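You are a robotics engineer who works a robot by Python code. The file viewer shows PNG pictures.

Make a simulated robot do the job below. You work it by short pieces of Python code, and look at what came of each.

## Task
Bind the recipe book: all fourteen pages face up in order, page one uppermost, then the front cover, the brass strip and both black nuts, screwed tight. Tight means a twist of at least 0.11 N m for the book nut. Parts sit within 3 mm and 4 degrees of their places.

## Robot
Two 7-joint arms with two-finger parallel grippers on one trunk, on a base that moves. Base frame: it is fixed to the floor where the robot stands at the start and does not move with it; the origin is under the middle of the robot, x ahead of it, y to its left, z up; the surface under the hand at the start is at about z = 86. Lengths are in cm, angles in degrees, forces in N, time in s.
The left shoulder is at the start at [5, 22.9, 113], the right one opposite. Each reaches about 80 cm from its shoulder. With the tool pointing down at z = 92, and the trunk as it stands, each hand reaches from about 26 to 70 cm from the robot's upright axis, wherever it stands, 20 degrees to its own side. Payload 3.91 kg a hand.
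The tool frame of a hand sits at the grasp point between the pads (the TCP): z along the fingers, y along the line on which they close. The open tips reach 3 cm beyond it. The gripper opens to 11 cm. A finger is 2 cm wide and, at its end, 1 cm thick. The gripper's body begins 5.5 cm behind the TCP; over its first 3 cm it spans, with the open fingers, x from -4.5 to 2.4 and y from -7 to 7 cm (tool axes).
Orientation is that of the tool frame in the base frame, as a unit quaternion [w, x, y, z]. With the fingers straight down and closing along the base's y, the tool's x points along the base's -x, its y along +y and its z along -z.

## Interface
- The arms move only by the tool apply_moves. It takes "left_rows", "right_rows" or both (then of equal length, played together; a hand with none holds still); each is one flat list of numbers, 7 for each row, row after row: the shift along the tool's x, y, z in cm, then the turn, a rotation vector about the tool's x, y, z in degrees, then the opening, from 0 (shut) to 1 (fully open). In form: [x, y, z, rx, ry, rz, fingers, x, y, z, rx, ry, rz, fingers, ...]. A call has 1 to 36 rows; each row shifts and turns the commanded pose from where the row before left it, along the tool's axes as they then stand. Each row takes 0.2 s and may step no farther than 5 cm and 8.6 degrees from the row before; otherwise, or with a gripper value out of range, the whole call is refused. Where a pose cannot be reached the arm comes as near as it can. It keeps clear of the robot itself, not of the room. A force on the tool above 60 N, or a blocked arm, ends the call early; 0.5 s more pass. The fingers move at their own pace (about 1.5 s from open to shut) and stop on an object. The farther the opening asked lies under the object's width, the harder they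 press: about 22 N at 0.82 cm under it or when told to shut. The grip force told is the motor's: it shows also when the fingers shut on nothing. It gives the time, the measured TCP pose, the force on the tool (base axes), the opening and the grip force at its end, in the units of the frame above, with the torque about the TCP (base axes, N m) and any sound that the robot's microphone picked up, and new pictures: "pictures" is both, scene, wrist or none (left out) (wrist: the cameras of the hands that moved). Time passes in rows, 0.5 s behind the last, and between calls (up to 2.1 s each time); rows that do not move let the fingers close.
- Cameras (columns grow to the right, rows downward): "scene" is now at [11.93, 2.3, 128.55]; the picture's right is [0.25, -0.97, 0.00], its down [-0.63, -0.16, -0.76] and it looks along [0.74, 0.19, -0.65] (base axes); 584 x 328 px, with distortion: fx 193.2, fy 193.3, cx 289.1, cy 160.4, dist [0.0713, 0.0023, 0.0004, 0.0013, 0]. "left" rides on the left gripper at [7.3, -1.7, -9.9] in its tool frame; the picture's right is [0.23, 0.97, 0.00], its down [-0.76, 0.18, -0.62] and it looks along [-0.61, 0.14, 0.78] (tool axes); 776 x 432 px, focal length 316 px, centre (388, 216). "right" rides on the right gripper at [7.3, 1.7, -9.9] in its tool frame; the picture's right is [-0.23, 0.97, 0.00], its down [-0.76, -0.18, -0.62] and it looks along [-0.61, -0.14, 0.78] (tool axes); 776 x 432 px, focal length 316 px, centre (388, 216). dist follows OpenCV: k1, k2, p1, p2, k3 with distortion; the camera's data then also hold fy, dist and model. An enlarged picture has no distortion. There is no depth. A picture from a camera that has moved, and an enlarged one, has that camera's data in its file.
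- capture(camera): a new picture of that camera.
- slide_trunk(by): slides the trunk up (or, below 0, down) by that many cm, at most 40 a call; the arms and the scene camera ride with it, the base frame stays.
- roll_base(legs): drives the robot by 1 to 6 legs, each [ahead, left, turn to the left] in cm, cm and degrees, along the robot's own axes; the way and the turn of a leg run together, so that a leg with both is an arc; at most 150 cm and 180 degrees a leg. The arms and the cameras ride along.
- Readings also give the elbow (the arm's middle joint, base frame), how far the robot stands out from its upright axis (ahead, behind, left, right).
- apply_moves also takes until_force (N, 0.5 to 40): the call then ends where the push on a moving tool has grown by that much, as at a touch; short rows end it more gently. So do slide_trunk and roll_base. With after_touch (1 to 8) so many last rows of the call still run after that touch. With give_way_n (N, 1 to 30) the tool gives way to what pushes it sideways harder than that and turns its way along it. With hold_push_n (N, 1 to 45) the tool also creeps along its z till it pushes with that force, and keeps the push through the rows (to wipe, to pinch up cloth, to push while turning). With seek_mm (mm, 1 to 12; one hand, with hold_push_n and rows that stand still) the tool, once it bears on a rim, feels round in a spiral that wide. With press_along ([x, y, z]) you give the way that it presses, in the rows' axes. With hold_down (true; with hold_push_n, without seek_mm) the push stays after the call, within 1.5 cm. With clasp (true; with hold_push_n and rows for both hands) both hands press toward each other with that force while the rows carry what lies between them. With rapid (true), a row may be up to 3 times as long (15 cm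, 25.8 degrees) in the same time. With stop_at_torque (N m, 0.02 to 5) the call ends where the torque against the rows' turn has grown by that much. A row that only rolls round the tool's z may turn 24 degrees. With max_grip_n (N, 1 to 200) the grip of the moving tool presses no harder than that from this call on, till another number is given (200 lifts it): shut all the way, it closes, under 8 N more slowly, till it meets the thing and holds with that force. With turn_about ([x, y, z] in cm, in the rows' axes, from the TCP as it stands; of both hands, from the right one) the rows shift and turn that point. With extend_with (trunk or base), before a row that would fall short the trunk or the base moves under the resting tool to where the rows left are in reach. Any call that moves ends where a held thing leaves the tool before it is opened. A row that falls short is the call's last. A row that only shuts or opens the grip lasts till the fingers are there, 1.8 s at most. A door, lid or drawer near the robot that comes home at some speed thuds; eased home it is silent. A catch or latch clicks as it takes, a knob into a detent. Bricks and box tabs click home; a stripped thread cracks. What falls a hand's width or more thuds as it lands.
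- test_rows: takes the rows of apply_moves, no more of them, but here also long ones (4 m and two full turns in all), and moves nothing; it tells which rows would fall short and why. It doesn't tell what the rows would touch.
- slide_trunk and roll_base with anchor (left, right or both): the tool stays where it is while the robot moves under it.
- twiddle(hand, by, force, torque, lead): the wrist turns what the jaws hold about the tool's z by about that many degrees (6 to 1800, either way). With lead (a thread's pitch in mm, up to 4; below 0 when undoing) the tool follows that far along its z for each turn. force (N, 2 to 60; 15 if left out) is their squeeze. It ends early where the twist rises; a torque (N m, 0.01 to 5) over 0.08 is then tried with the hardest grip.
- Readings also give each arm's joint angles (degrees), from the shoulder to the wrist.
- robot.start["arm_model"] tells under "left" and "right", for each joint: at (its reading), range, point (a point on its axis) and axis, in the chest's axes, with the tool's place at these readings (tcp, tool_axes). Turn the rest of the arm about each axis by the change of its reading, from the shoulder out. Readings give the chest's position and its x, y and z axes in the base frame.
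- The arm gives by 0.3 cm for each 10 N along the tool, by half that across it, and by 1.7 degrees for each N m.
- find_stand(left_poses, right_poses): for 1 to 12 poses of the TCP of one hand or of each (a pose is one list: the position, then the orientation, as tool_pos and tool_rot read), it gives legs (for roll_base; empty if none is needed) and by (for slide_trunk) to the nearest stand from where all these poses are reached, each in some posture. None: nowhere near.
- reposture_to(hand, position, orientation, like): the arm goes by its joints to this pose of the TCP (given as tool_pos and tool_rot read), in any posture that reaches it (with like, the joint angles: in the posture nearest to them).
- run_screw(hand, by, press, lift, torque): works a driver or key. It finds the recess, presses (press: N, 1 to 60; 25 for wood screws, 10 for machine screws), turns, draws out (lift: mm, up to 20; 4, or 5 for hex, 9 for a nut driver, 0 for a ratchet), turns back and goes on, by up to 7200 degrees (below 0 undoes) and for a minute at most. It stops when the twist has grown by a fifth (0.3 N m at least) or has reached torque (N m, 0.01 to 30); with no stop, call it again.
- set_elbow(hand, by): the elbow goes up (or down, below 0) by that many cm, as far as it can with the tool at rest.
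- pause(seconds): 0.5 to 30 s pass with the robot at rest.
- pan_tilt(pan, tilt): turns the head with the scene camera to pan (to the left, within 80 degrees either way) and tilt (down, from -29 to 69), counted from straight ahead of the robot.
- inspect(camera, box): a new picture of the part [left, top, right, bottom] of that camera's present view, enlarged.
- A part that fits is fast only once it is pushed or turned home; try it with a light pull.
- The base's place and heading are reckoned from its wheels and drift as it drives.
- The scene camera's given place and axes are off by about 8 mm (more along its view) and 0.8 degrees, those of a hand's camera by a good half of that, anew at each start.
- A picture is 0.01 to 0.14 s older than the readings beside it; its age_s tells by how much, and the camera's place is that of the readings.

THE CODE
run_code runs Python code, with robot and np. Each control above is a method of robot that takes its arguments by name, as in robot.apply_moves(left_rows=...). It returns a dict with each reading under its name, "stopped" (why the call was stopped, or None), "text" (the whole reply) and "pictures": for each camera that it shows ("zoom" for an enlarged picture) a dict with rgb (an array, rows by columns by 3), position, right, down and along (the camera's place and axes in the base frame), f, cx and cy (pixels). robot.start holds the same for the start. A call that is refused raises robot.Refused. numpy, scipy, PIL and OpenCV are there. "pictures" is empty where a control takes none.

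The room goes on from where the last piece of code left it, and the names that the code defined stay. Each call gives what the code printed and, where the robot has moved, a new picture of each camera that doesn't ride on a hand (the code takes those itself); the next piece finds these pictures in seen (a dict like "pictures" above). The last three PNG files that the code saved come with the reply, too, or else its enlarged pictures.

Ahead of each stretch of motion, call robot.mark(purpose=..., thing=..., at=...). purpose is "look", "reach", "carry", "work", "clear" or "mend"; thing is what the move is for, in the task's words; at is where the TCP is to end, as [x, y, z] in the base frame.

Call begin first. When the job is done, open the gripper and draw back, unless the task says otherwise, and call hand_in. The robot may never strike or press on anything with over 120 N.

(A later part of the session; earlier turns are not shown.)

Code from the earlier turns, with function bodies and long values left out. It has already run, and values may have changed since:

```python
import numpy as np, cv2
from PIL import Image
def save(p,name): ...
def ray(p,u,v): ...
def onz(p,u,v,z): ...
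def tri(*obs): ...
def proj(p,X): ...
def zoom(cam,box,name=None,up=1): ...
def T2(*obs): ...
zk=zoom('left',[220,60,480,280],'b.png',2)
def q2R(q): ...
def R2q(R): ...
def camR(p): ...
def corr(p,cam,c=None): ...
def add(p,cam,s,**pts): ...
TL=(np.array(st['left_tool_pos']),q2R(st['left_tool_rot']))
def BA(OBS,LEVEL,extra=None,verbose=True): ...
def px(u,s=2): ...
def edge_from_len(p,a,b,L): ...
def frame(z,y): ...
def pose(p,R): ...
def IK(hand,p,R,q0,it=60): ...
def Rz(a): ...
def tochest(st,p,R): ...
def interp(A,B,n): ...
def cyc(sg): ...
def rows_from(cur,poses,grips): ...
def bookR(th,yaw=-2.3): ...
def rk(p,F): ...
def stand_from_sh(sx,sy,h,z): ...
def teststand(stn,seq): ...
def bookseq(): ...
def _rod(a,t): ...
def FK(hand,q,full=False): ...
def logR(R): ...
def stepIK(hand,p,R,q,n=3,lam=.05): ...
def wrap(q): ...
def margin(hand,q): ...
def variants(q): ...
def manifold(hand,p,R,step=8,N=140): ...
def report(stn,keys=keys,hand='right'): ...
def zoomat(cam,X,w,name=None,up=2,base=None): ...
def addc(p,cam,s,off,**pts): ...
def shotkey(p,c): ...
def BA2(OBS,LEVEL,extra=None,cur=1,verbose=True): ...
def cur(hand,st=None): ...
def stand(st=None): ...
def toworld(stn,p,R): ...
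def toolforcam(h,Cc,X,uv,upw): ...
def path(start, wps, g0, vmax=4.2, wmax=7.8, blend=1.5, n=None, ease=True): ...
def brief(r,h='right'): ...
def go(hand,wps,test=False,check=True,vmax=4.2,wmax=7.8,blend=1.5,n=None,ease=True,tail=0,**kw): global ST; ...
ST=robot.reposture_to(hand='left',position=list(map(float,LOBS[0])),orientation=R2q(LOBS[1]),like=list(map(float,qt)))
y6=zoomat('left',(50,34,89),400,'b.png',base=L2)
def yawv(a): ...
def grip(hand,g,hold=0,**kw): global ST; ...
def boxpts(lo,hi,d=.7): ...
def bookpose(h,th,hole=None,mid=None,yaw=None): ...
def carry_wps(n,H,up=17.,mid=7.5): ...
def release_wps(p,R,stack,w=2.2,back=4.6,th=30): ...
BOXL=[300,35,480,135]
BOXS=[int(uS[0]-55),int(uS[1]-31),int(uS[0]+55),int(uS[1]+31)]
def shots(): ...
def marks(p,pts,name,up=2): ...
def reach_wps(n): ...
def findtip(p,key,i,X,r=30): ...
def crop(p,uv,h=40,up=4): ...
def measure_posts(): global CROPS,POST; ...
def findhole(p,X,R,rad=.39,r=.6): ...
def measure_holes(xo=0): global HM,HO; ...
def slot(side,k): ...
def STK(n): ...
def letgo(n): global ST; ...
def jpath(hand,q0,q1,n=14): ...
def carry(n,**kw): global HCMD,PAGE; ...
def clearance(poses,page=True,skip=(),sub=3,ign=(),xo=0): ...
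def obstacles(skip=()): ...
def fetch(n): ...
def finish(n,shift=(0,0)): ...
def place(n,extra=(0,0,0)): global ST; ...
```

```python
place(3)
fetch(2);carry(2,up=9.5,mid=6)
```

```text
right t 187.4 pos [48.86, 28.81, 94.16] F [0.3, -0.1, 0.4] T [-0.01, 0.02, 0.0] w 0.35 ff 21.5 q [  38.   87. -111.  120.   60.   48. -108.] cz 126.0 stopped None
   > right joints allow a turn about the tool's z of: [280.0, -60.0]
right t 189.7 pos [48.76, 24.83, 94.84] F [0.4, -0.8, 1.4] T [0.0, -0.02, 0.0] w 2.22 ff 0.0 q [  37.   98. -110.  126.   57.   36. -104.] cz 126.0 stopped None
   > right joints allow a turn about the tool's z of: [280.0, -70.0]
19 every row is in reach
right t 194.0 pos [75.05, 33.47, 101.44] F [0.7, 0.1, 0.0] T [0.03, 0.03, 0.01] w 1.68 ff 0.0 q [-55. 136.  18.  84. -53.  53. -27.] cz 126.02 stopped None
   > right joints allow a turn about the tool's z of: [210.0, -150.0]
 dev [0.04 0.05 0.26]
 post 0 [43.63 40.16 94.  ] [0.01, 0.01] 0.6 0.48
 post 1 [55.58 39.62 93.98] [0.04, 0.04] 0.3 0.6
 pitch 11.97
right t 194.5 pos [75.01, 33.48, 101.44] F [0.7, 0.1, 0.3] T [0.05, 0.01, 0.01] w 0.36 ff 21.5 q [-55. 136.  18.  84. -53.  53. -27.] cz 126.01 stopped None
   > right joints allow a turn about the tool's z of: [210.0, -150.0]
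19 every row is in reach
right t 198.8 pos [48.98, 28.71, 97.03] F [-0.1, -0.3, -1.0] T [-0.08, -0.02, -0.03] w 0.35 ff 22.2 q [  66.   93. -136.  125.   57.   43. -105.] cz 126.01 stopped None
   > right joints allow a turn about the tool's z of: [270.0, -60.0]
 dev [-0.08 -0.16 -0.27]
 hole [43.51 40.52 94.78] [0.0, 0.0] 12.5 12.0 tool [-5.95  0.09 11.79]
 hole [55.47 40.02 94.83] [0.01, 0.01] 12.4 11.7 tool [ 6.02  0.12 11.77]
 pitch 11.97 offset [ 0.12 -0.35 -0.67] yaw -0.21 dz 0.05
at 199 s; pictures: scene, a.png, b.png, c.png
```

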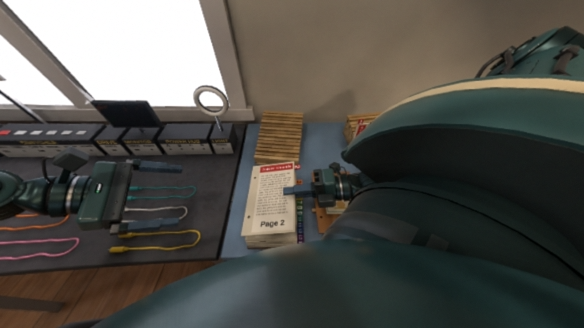

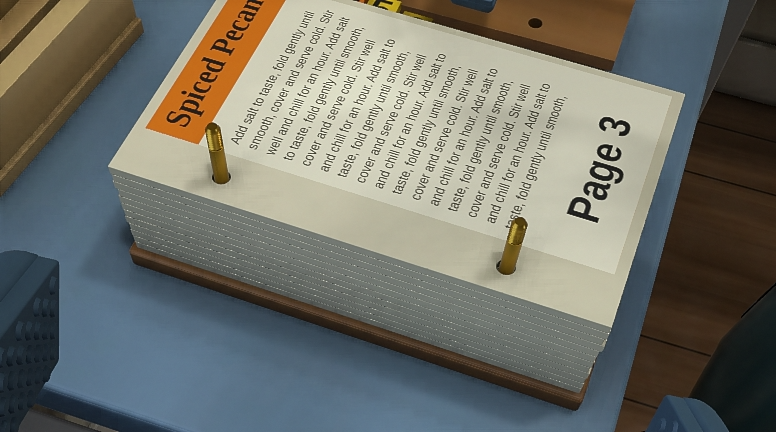

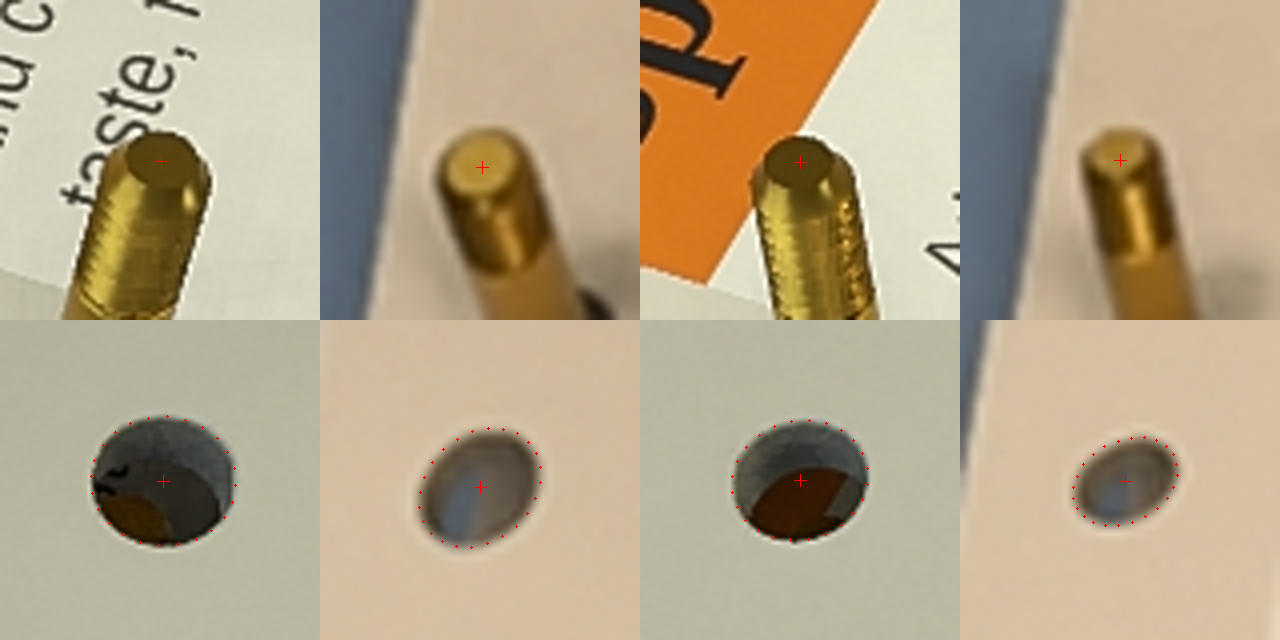

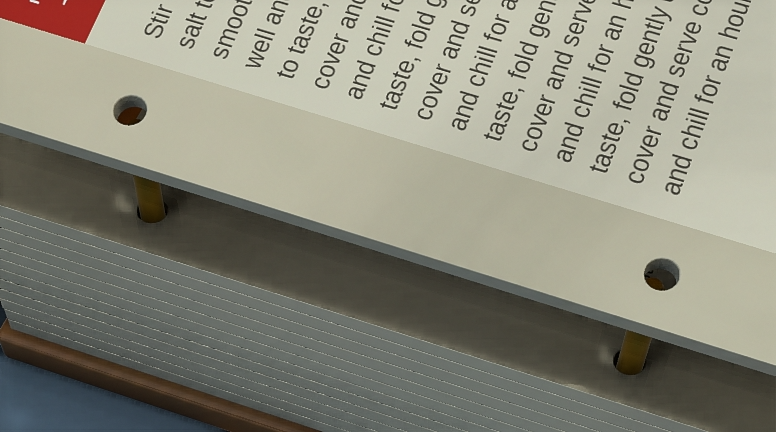

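```python
place(2)
HOLE=np.array([0.05,0.12,11.35])
fetch(1);carry(1,up=8.5,mid=6)
```

```text
right t 200.6 pos [49.05, 28.51, 94.68] F [0.1, 0.2, -0.9] T [0.0, -0.01, 0.02] w 0.35 ff 21.9 q [  64.   88. -138.  120.   61.   49. -108.] cz 126.01 stopped None
   > right joints allow a turn about the tool's z of: [280.0, -60.0]
right t 202.7 pos [48.98, 24.64, 95.12] F [0.7, 0.1, -0.2] T [0.0, -0.01, 0.0] w 2.24 ff 0.1 q [  52.  100. -123.  127.   53.   34. -100.] cz 126.08 stopped None
   > right joints allow a turn about the tool's z of: [270.0, -90.0]
20 every row is in reach
right t 207.2 pos [71.73, -2.59, 101.26] F [0.0, -0.3, 0.0] T [-0.01, -0.02, -0.01] w 1.77 ff 0.0 q [  6. 120. -60.  90. -46.  46. -88.] cz 126.03 stopped None
   > right joints allow a turn about the tool's z of: [330.0, -90.0]
 dev [0.06 0.13 0.11]
 post 0 [43.63 40.18 94.02] [0.01, 0.01] 0.68 0.37
 post 1 [55.58 39.64 94.01] [0.03, 0.03] 0.41 0.46
 pitch 11.96
right t 207.7 pos [71.73, -2.6, 101.28] F [-0.1, -0.8, 0.5] T [0.0, 0.02, -0.01] w 0.39 ff 21.8 q [  6. 120. -60.  90. -46.  46. -88.] cz 126.03 stopped None
   > right joints allow a turn about the tool's z of: [330.0, -90.0]
20 every row is in reach
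right t 212.4 pos [48.93, 29.05, 97.02] F [0.4, -0.3, -1.1] T [-0.06, -0.01, 0.03] w 0.32 ff 22.2 q [  45.   92. -115.  125.   60.   44. -107.] cz 126.07 stopped None
   > right joints allow a turn about the tool's z of: [280.0, -60.0]
 dev [-0.13  0.28 -0.33]
 hole [43.51 40.6  94.85] [0.01, 0.01] 12.8 12.3 tool [-5.98  0.1  11.48]
 hole [55.48 40.07 94.91] [0.01, 0.01] 12.8 12.1 tool [ 6.    0.11 11.52]
 pitch 11.98 offset [ 0.11 -0.4  -0.72] yaw 0.01 dz 0.07
at 212 s; pictures: scene, a.png, b.png, c.png
```

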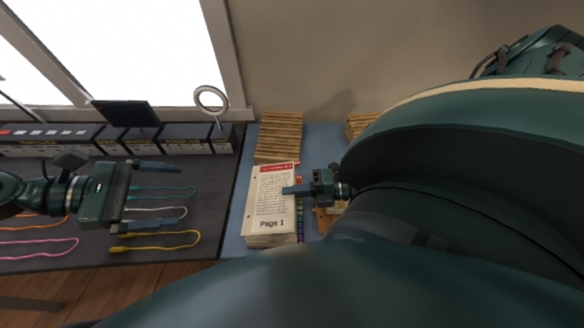

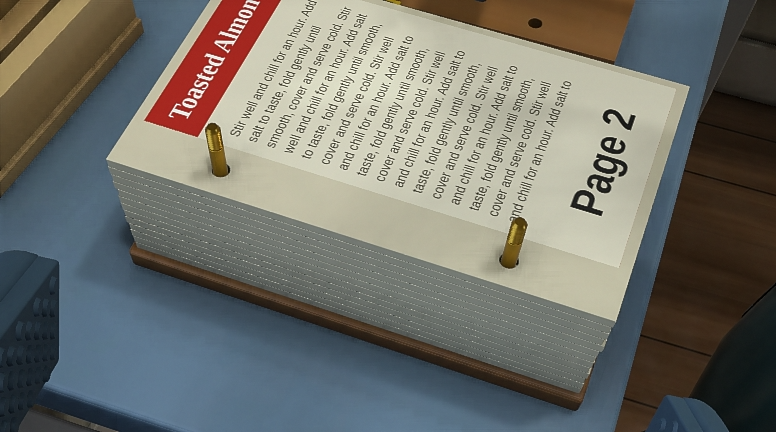

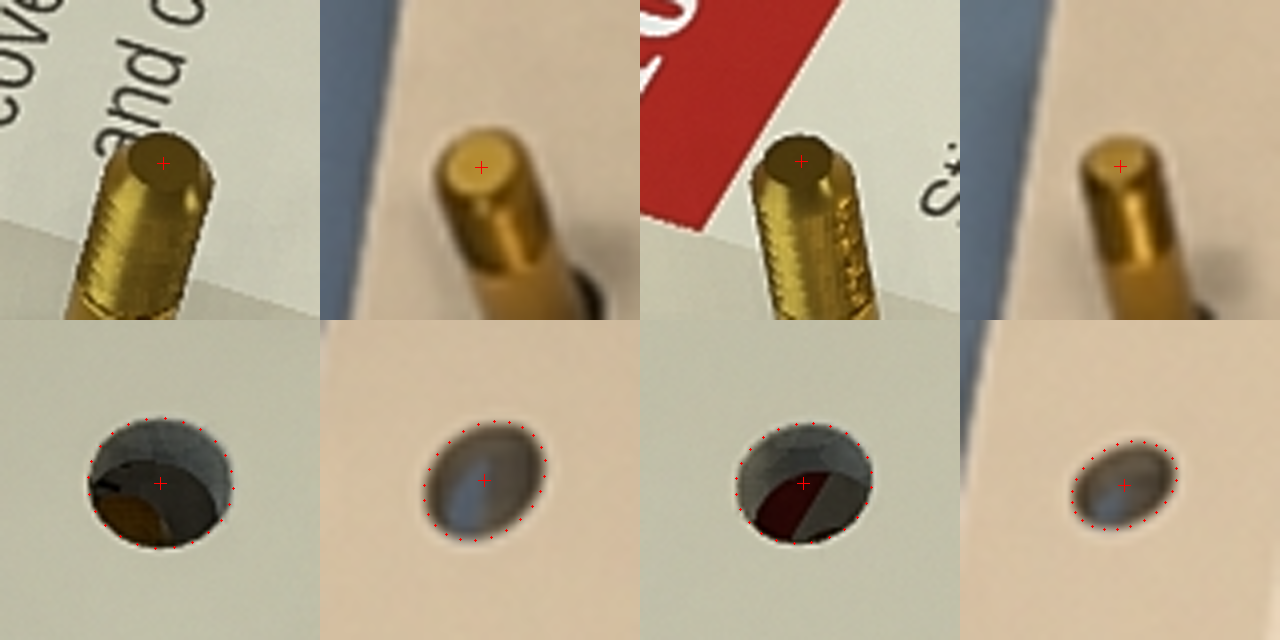

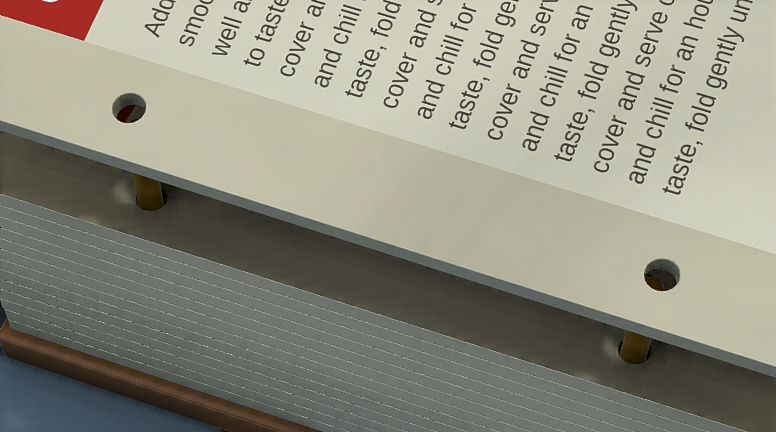

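```python
place(1)
measure_posts()
w1=zoom('scene',[235,160,355,255],'b.png',2)
w2=zoom('left',[270,0,530,175],'c.png',2)
```

```text
right t 214.1 pos [49.18, 28.53, 95.36] F [1.1, 1.7, 4.8] T [0.62, 0.08, 0.0] w 0.37 ff 21.7 q [  43.   89. -116.  121.   59.   49. -107.] cz 126.08 stopped None
   > right joints allow a turn about the tool's z of: [280.0, -60.0]
Traceback (most recent call last):
  File "code61", line 2, in <module>
    place(1)
    ~~~~~^^^
  File "code58", line 14, in place
    if ST['stopped'] or abs(ST['right_tool_pos'][2]-zend)>.4 or np.linalg.norm(ST['right_wrist_force'])>5: raise RuntimeError('not down')
                                                                                                           ^^^^^^^^^^^^^^^^^^^^^^^^^^^^^^
RuntimeError: not down
at 214 s; pictures: scene
```

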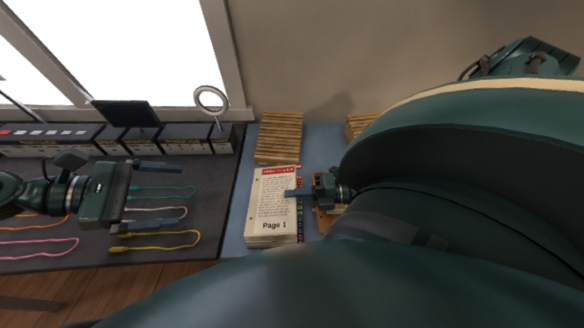

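```python
a=zoom('left',BOXL,'a.png',2);b=zoom('scene',BOXS,'b.png',2)
```

```text
at 214 s; pictures: a.png, b.png
```

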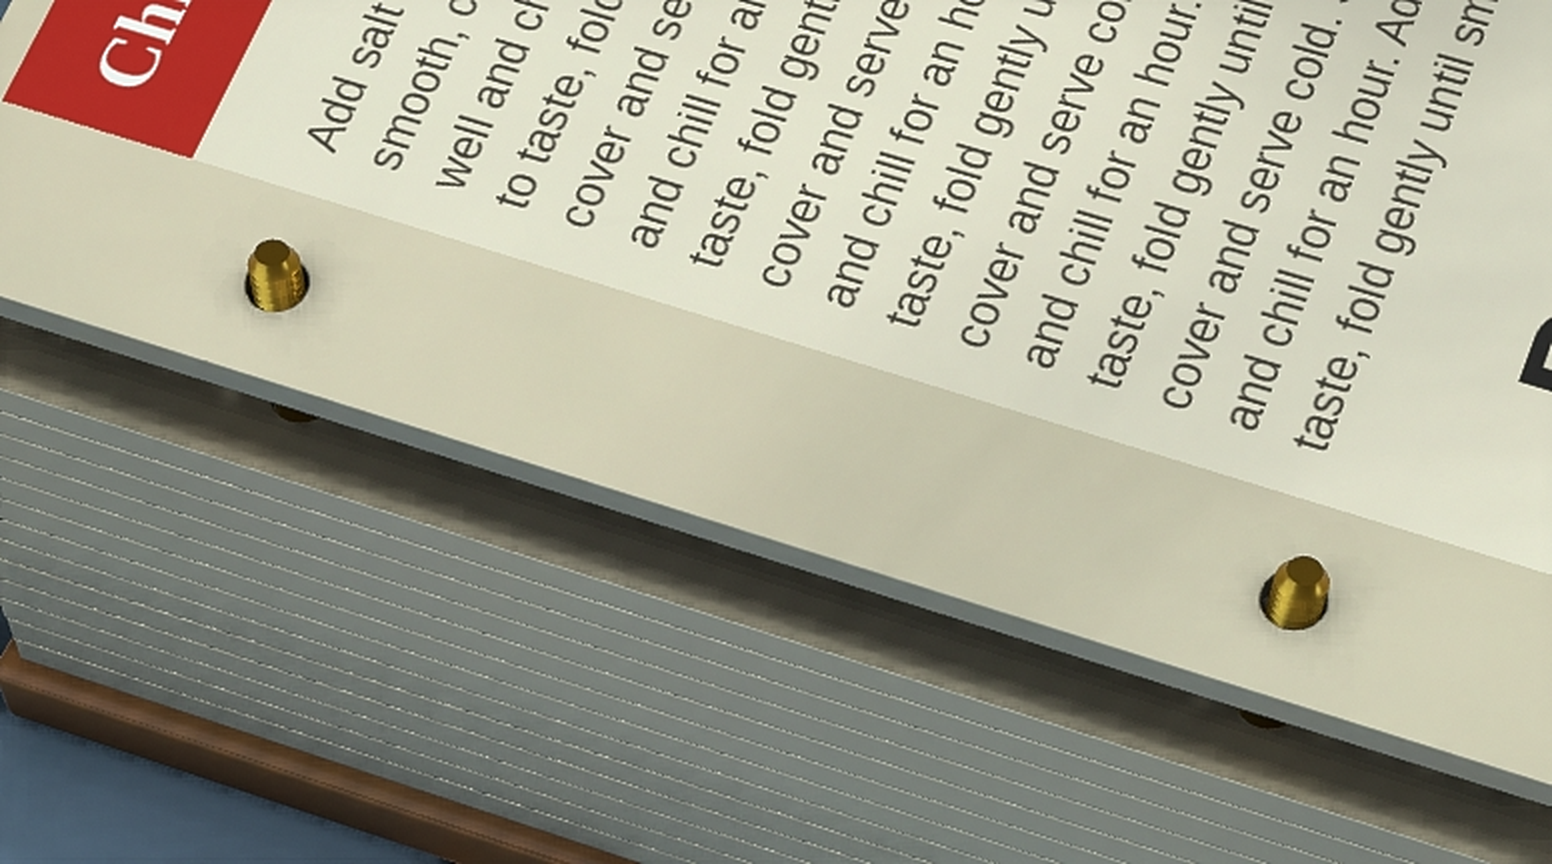

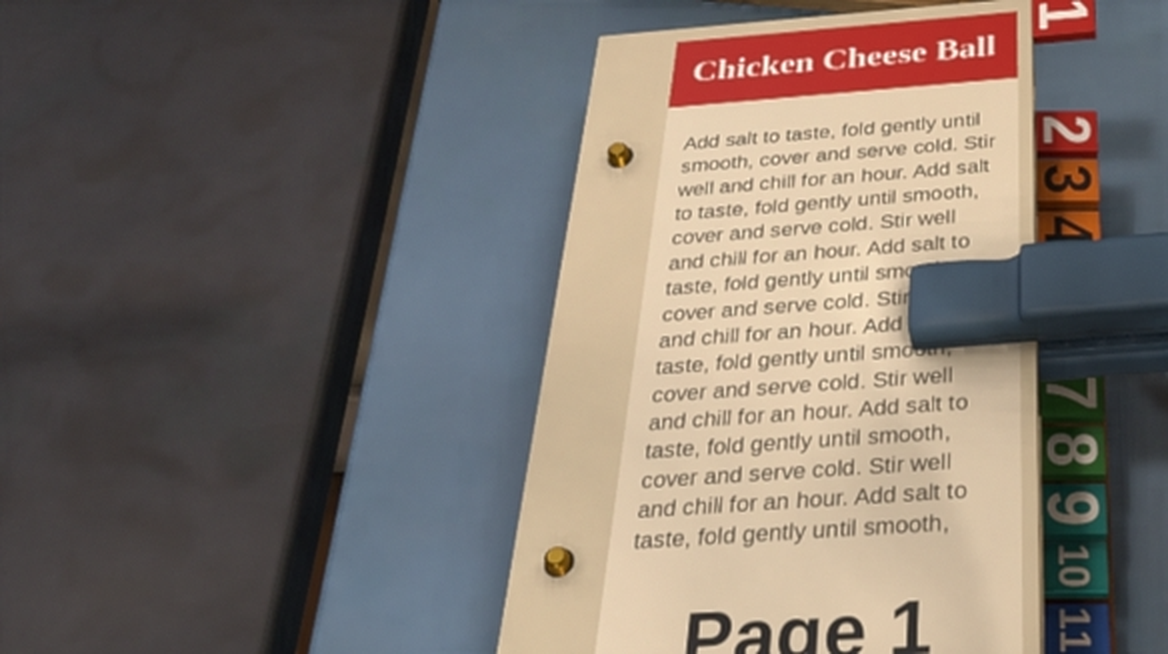

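```python
p,R=cur('right')
ST=robot.apply_moves(right_rows=rows_from((p,R),[(p+[0,.1,.05],R),(p+[0,.12,.0],R)],0.));brief(ST)
a=zoom('left',BOXL,'b.png',1)
if np.linalg.norm(ST['right_wrist_force'])<3:
    letgo(1);measure_posts()
    w1=zoom('scene',[235,160,355,255],'b.png',2)
    w2=zoom('left',[270,0,530,175],'c.png',2)
```

```text
right t 214.6 pos [49.14, 28.55, 95.31] F [-0.3, -1.2, 3.5] T [0.44, -0.25, -0.03] w 0.37 ff 21.9 q [  43.   89. -116.  121.   60.   48. -108.] cz 126.07 stopped None
   > right joints allow a turn about the tool's z of: [280.0, -60.0]
at 215 s; pictures: scene, b.png
```

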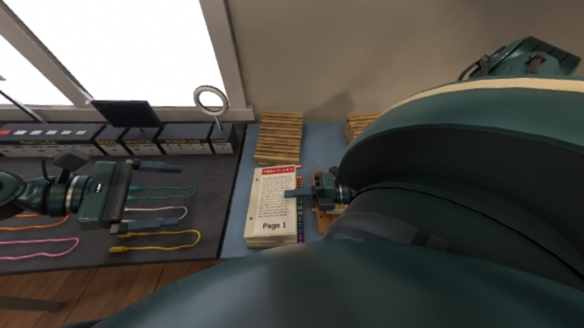

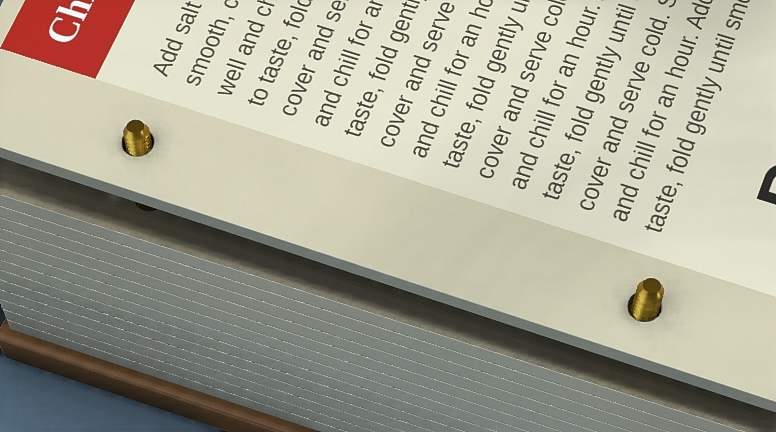

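```python
robot.mark(purpose='clear',thing='page 1',at=[49,24.7,95.5])
grip('right',.2)
a=zoom('left',BOXL,'b.png',2)
```

```text
right t 215.6 pos [49.18, 28.45, 95.2] F [-0.9, 0.3, 0.0] T [-0.02, 0.02, 0.02] w 2.26 ff 0.1 q [  43.   89. -116.  121.   60.   49. -108.] cz 126.07 stopped None
   > right joints allow a turn about the tool's z of: [280.0, -60.0]
at 216 s; pictures: scene, b.png
```

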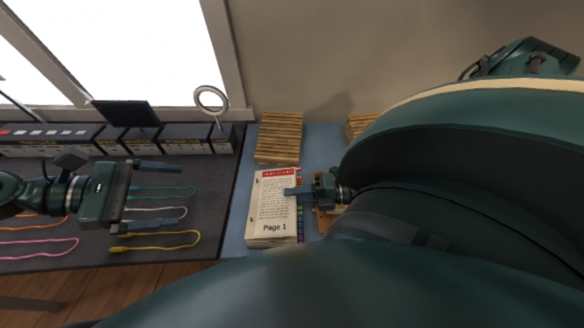

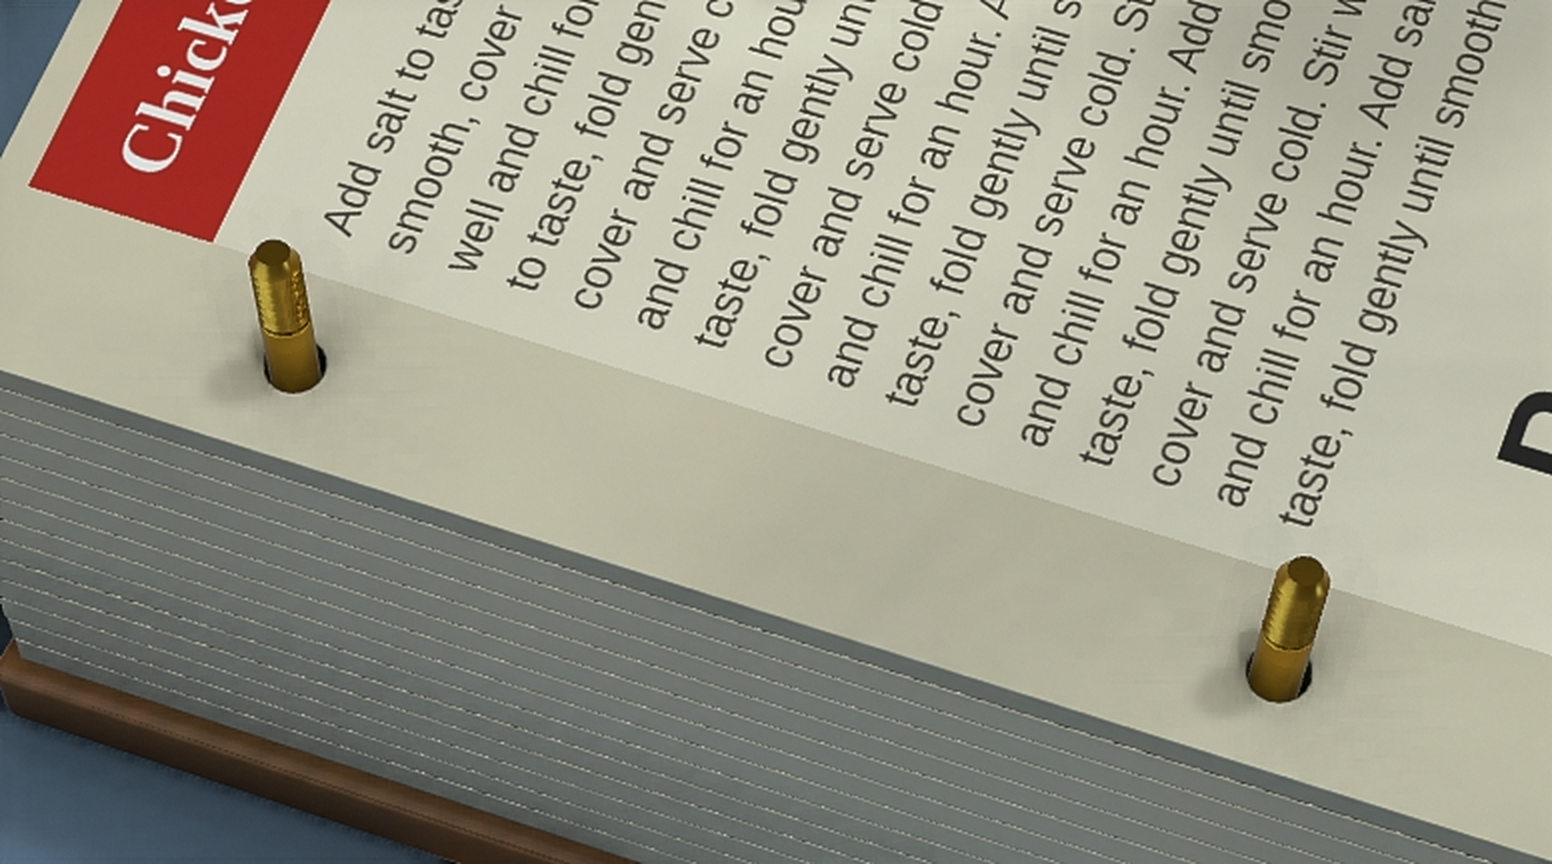

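```python
p,R=cur('right');w=release_wps(p,R,STK(1),back=4.2,th=22)
go('right',w,vmax=1.6,wmax=5.5,blend=1)
measure_posts()
w1=zoom('scene',[235,160,355,255],'b.png',2)
w2=zoom('left',[260,0,540,180],'c.png',2)
```

```text
right t 217.3 pos [49.09, 24.91, 95.48] F [-0.3, -0.2, -0.5] T [0.01, -0.01, 0.03] w 2.26 ff 0.0 q [  42.  101. -112.  128.   55.   34. -100.] cz 126.07 stopped None
   > right joints allow a turn about the tool's z of: [280.0, -100.0]
 post 0 [43.64 40.16 94.02] [0.01, 0.01] 0.62 0.22
 post 1 [55.61 39.64 94.04] [0.01, 0.01] 0.29 0.26
 pitch 11.98
at 217 s; pictures: scene, b.png, c.png
```

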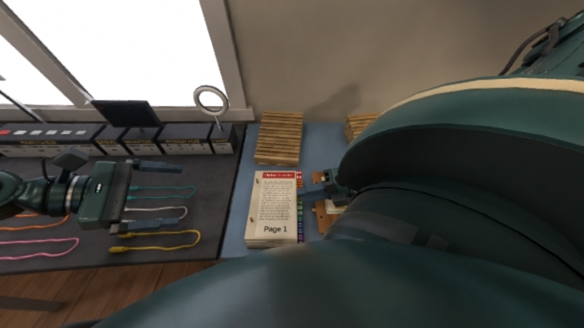

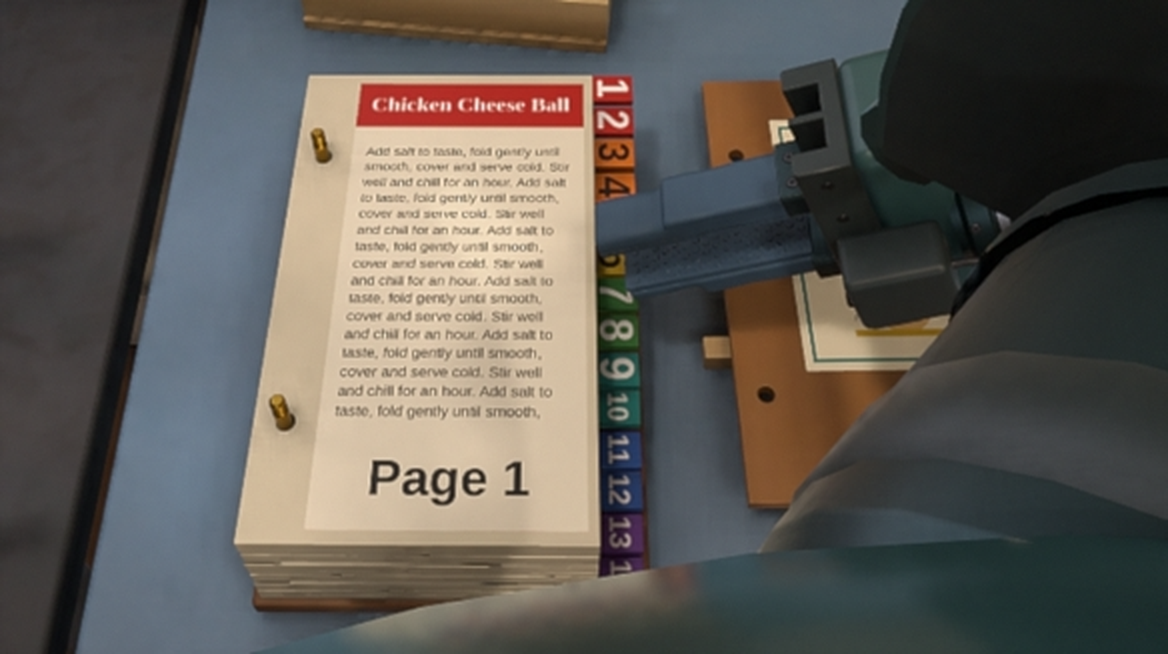

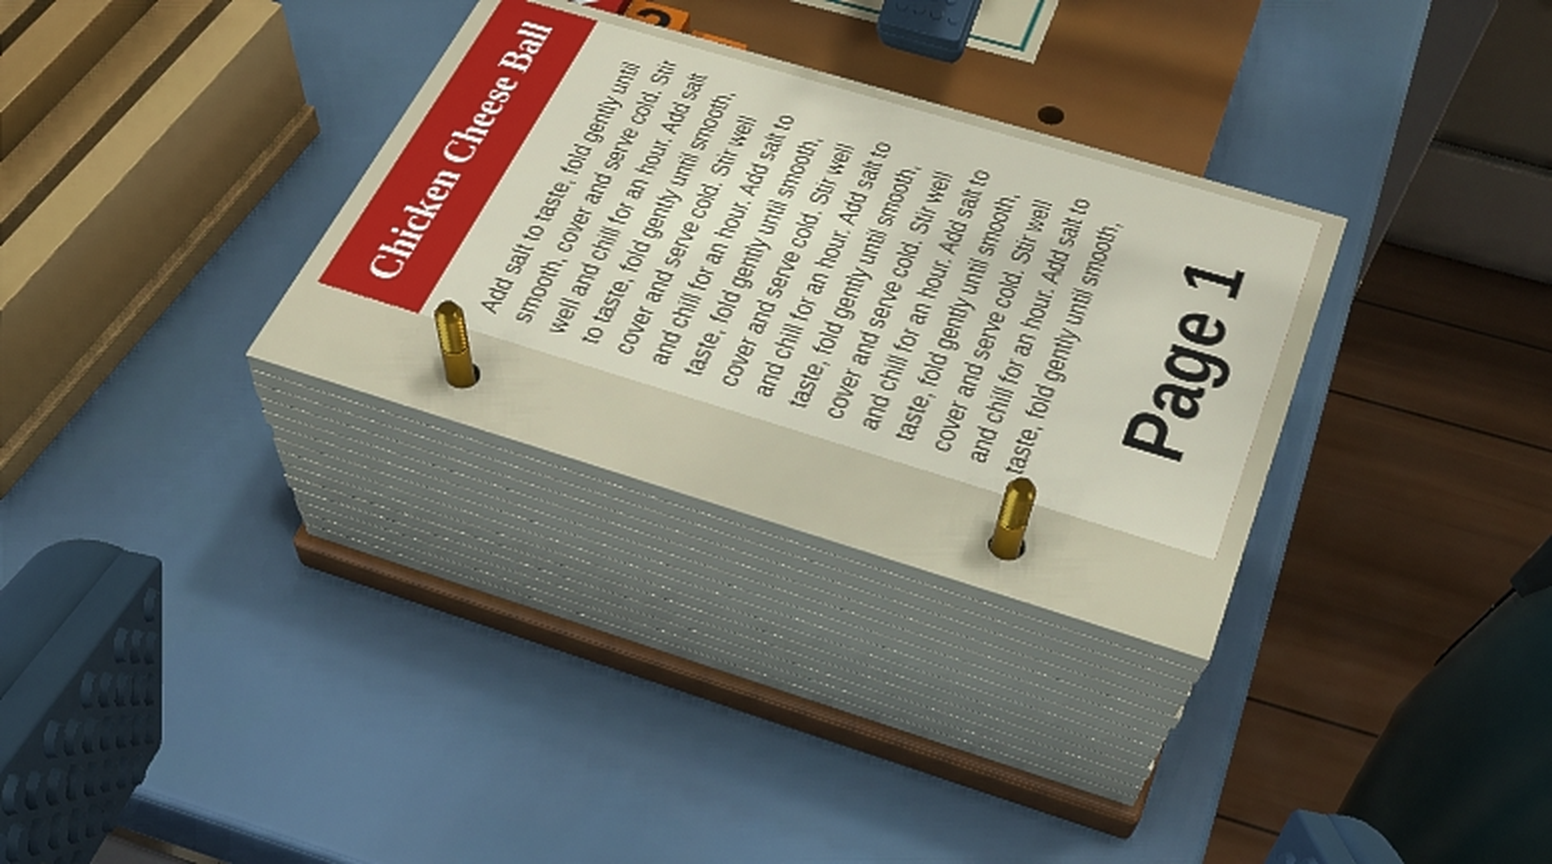

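```python
w3=zoom('scene',[95,150,200,240],'a.png',2)
c6=corr(y6,'left')
def drop(p,top,uv,s=2):
    o,d=ray(p,px(uv[0],s),px(uv[1],s));t=np.dot(top[:2]-o[:2],d[:2])/np.dot(d[:2],d[:2]);return o+t*d
x=onz(c6,px(1112),px(149),87.46);print('cover corner',x,drop(c6,x,(1109,162)))
x=onz(c6,px(1059),px(658),86.61);print('back corner',x,drop(c6,x,(1056,671)))
Image.fromarray(y6['rgb'][0:100,330:580]).resize((1500,600),Image.LANCZOS).save('b.png')
w4=zoomat('right',(52,20,87),300,'c.png')
```

```text
cover corner [41.9  22.67 87.46] [41.85 22.67 86.98]
back corner [39.16 41.72 86.61] [39.06 41.74 85.95]
at 217 s; pictures: a.png, b.png, c.png
```

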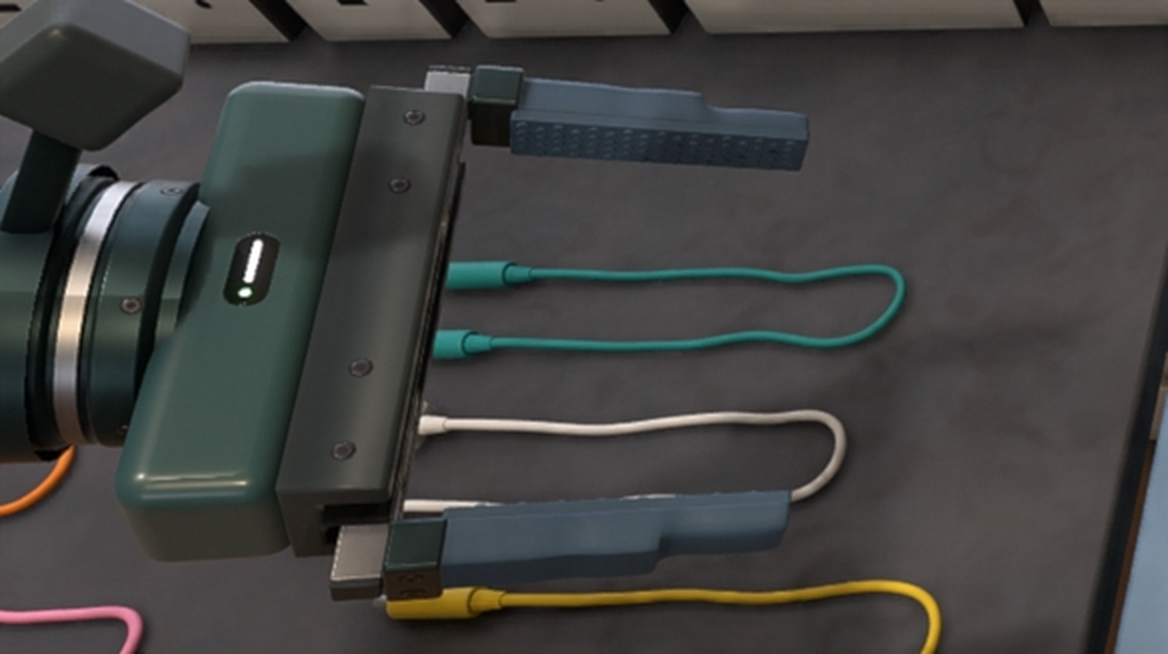

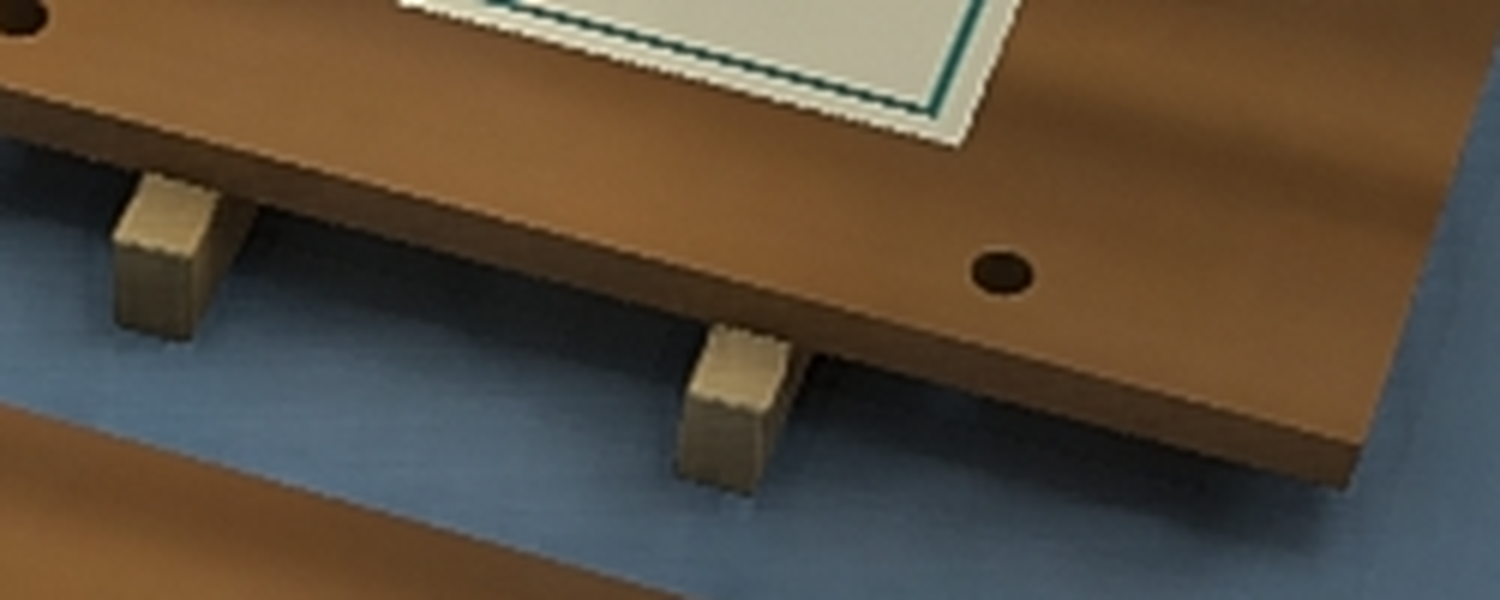

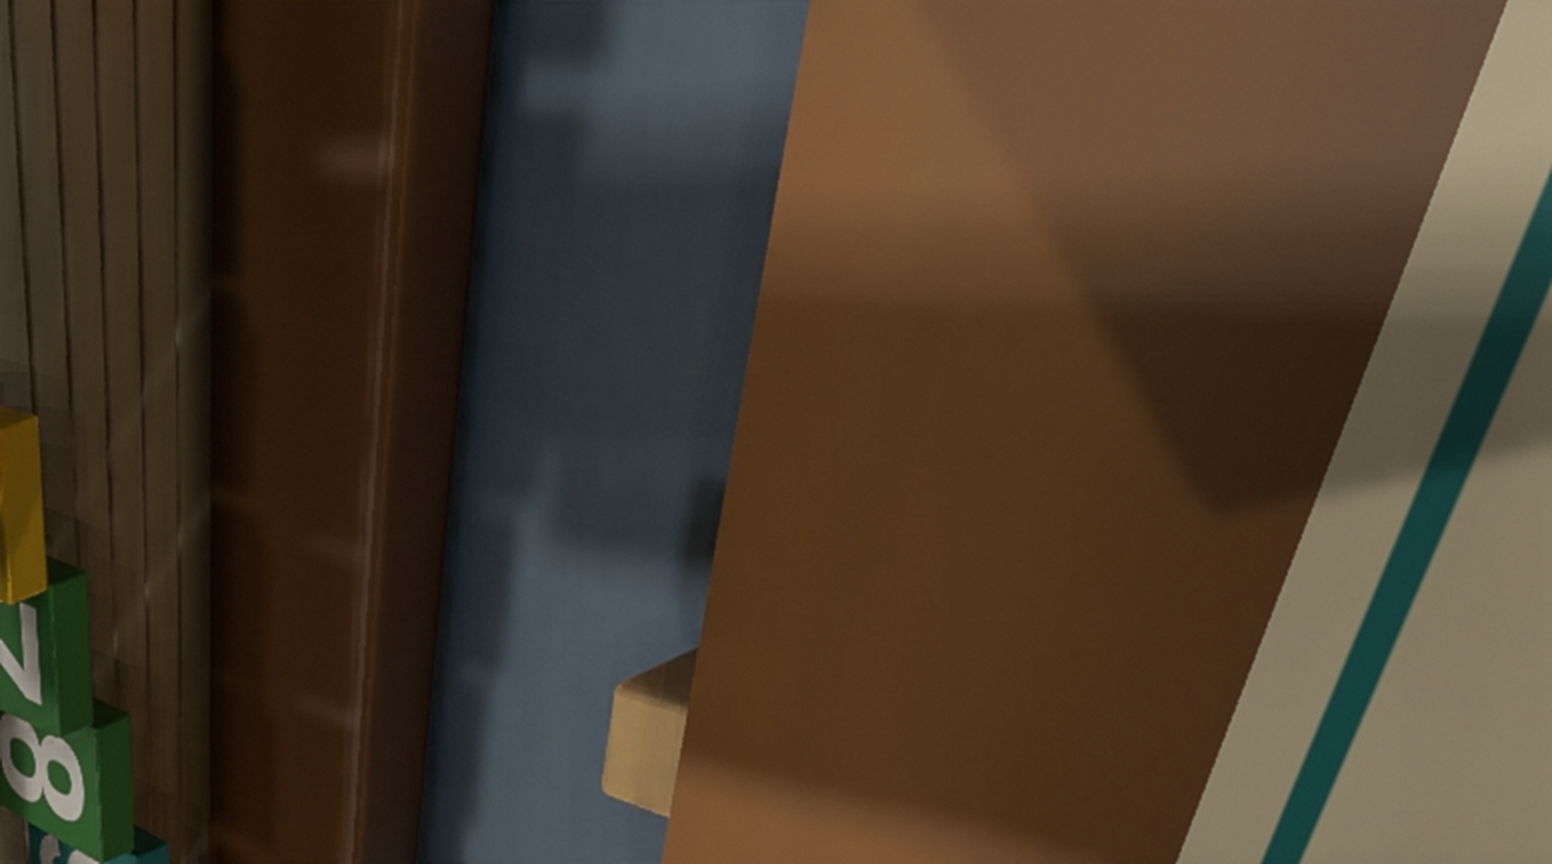

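```python
def cp(u,v): return ((u+.5)/6-.5+330,(v+.5)/6-.5)
for top,bot in (((760,410),(755,493)),((192,257),(193,339)),((114,241),(117,326)),((683,397),(677,475))):
    x=onz(c6,*cp(*top),86.96);o,d=ray(c6,*cp(*bot));t=np.dot(x[:2]-o[:2],d[:2])/np.dot(d[:2],d[:2]);print(x,o+t*d)
x=onz(c6,*cp(1366,445),87.46);o,d=ray(c6,*cp(1346,490));t=np.dot(x[:2]-o[:2],d[:2])/np.dot(d[:2],d[:2]);print(x,o+t*d)
ck=corr(zk,'left')
for uv in [(469,222),(440,214),(400,206),(365,217),(295,311),(218,311),(130,405),(10,520),(90,630)]:
    o,d=ray(ck,px(uv[0]),px(uv[1]));o=TL[1].T@(o-TL[0]);d=TL[1].T@d;print(uv,o+d*(1-o[0])/d[0],o+d*(.8-o[0])/d[0])
print('table edge',[onz(c6,px(u),px(v),85.92) for u,v in ((1298,2),(1240,240),(1170,520),(1110,735))])
w5=zoom('right',[320,120,480,210],'a.png',2)
w6=zoom('scene',[150,150,200,182],'b.png',2)
```

```text
[48.43 23.69 86.96] [48.32 23.68 85.91]
[55.28 23.52 86.96] [55.26 23.51 85.93]
[56.22 23.57 86.96] [56.19 23.56 85.89]
[49.31 23.79 86.96] [49.24 23.78 85.97]
[41.81 22.59 87.46] [41.86 22.59 86.88]
(469, 222) [ 1.   -5.5   3.13] [ 0.8  -5.62  3.55]
(440, 214) [ 1.   -5.82  3.16] [ 0.8  -5.95  3.59]
(400, 206) [ 1.   -6.23  3.14] [ 0.8  -6.38  3.57]
(365, 217) [ 1.   -6.45  2.71] [ 0.8  -6.6   3.11]
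(295, 311) [ 1.   -6.31  0.53] [ 0.8  -6.46  0.87]
(218, 311) [ 1.   -6.87  0.26] [ 0.8  -7.03  0.59]
(130, 405) [ 1.   -6.82 -1.4 ] [ 0.8  -6.98 -1.13]
(10, 520) [ 1.   -6.84 -3.  ] [ 0.8  -7.   -2.77]
(90, 630) [ 1.   -5.86 -3.91] [ 0.8  -6.   -3.72]
table edge [array([36.79, 10.77, 85.92]), array([36.83, 23.39, 85.92]), array([36.93, 35.46, 85.92]), array([37.15, 43.23, 85.92])]
at 217 s; pictures: a.png, b.png
```

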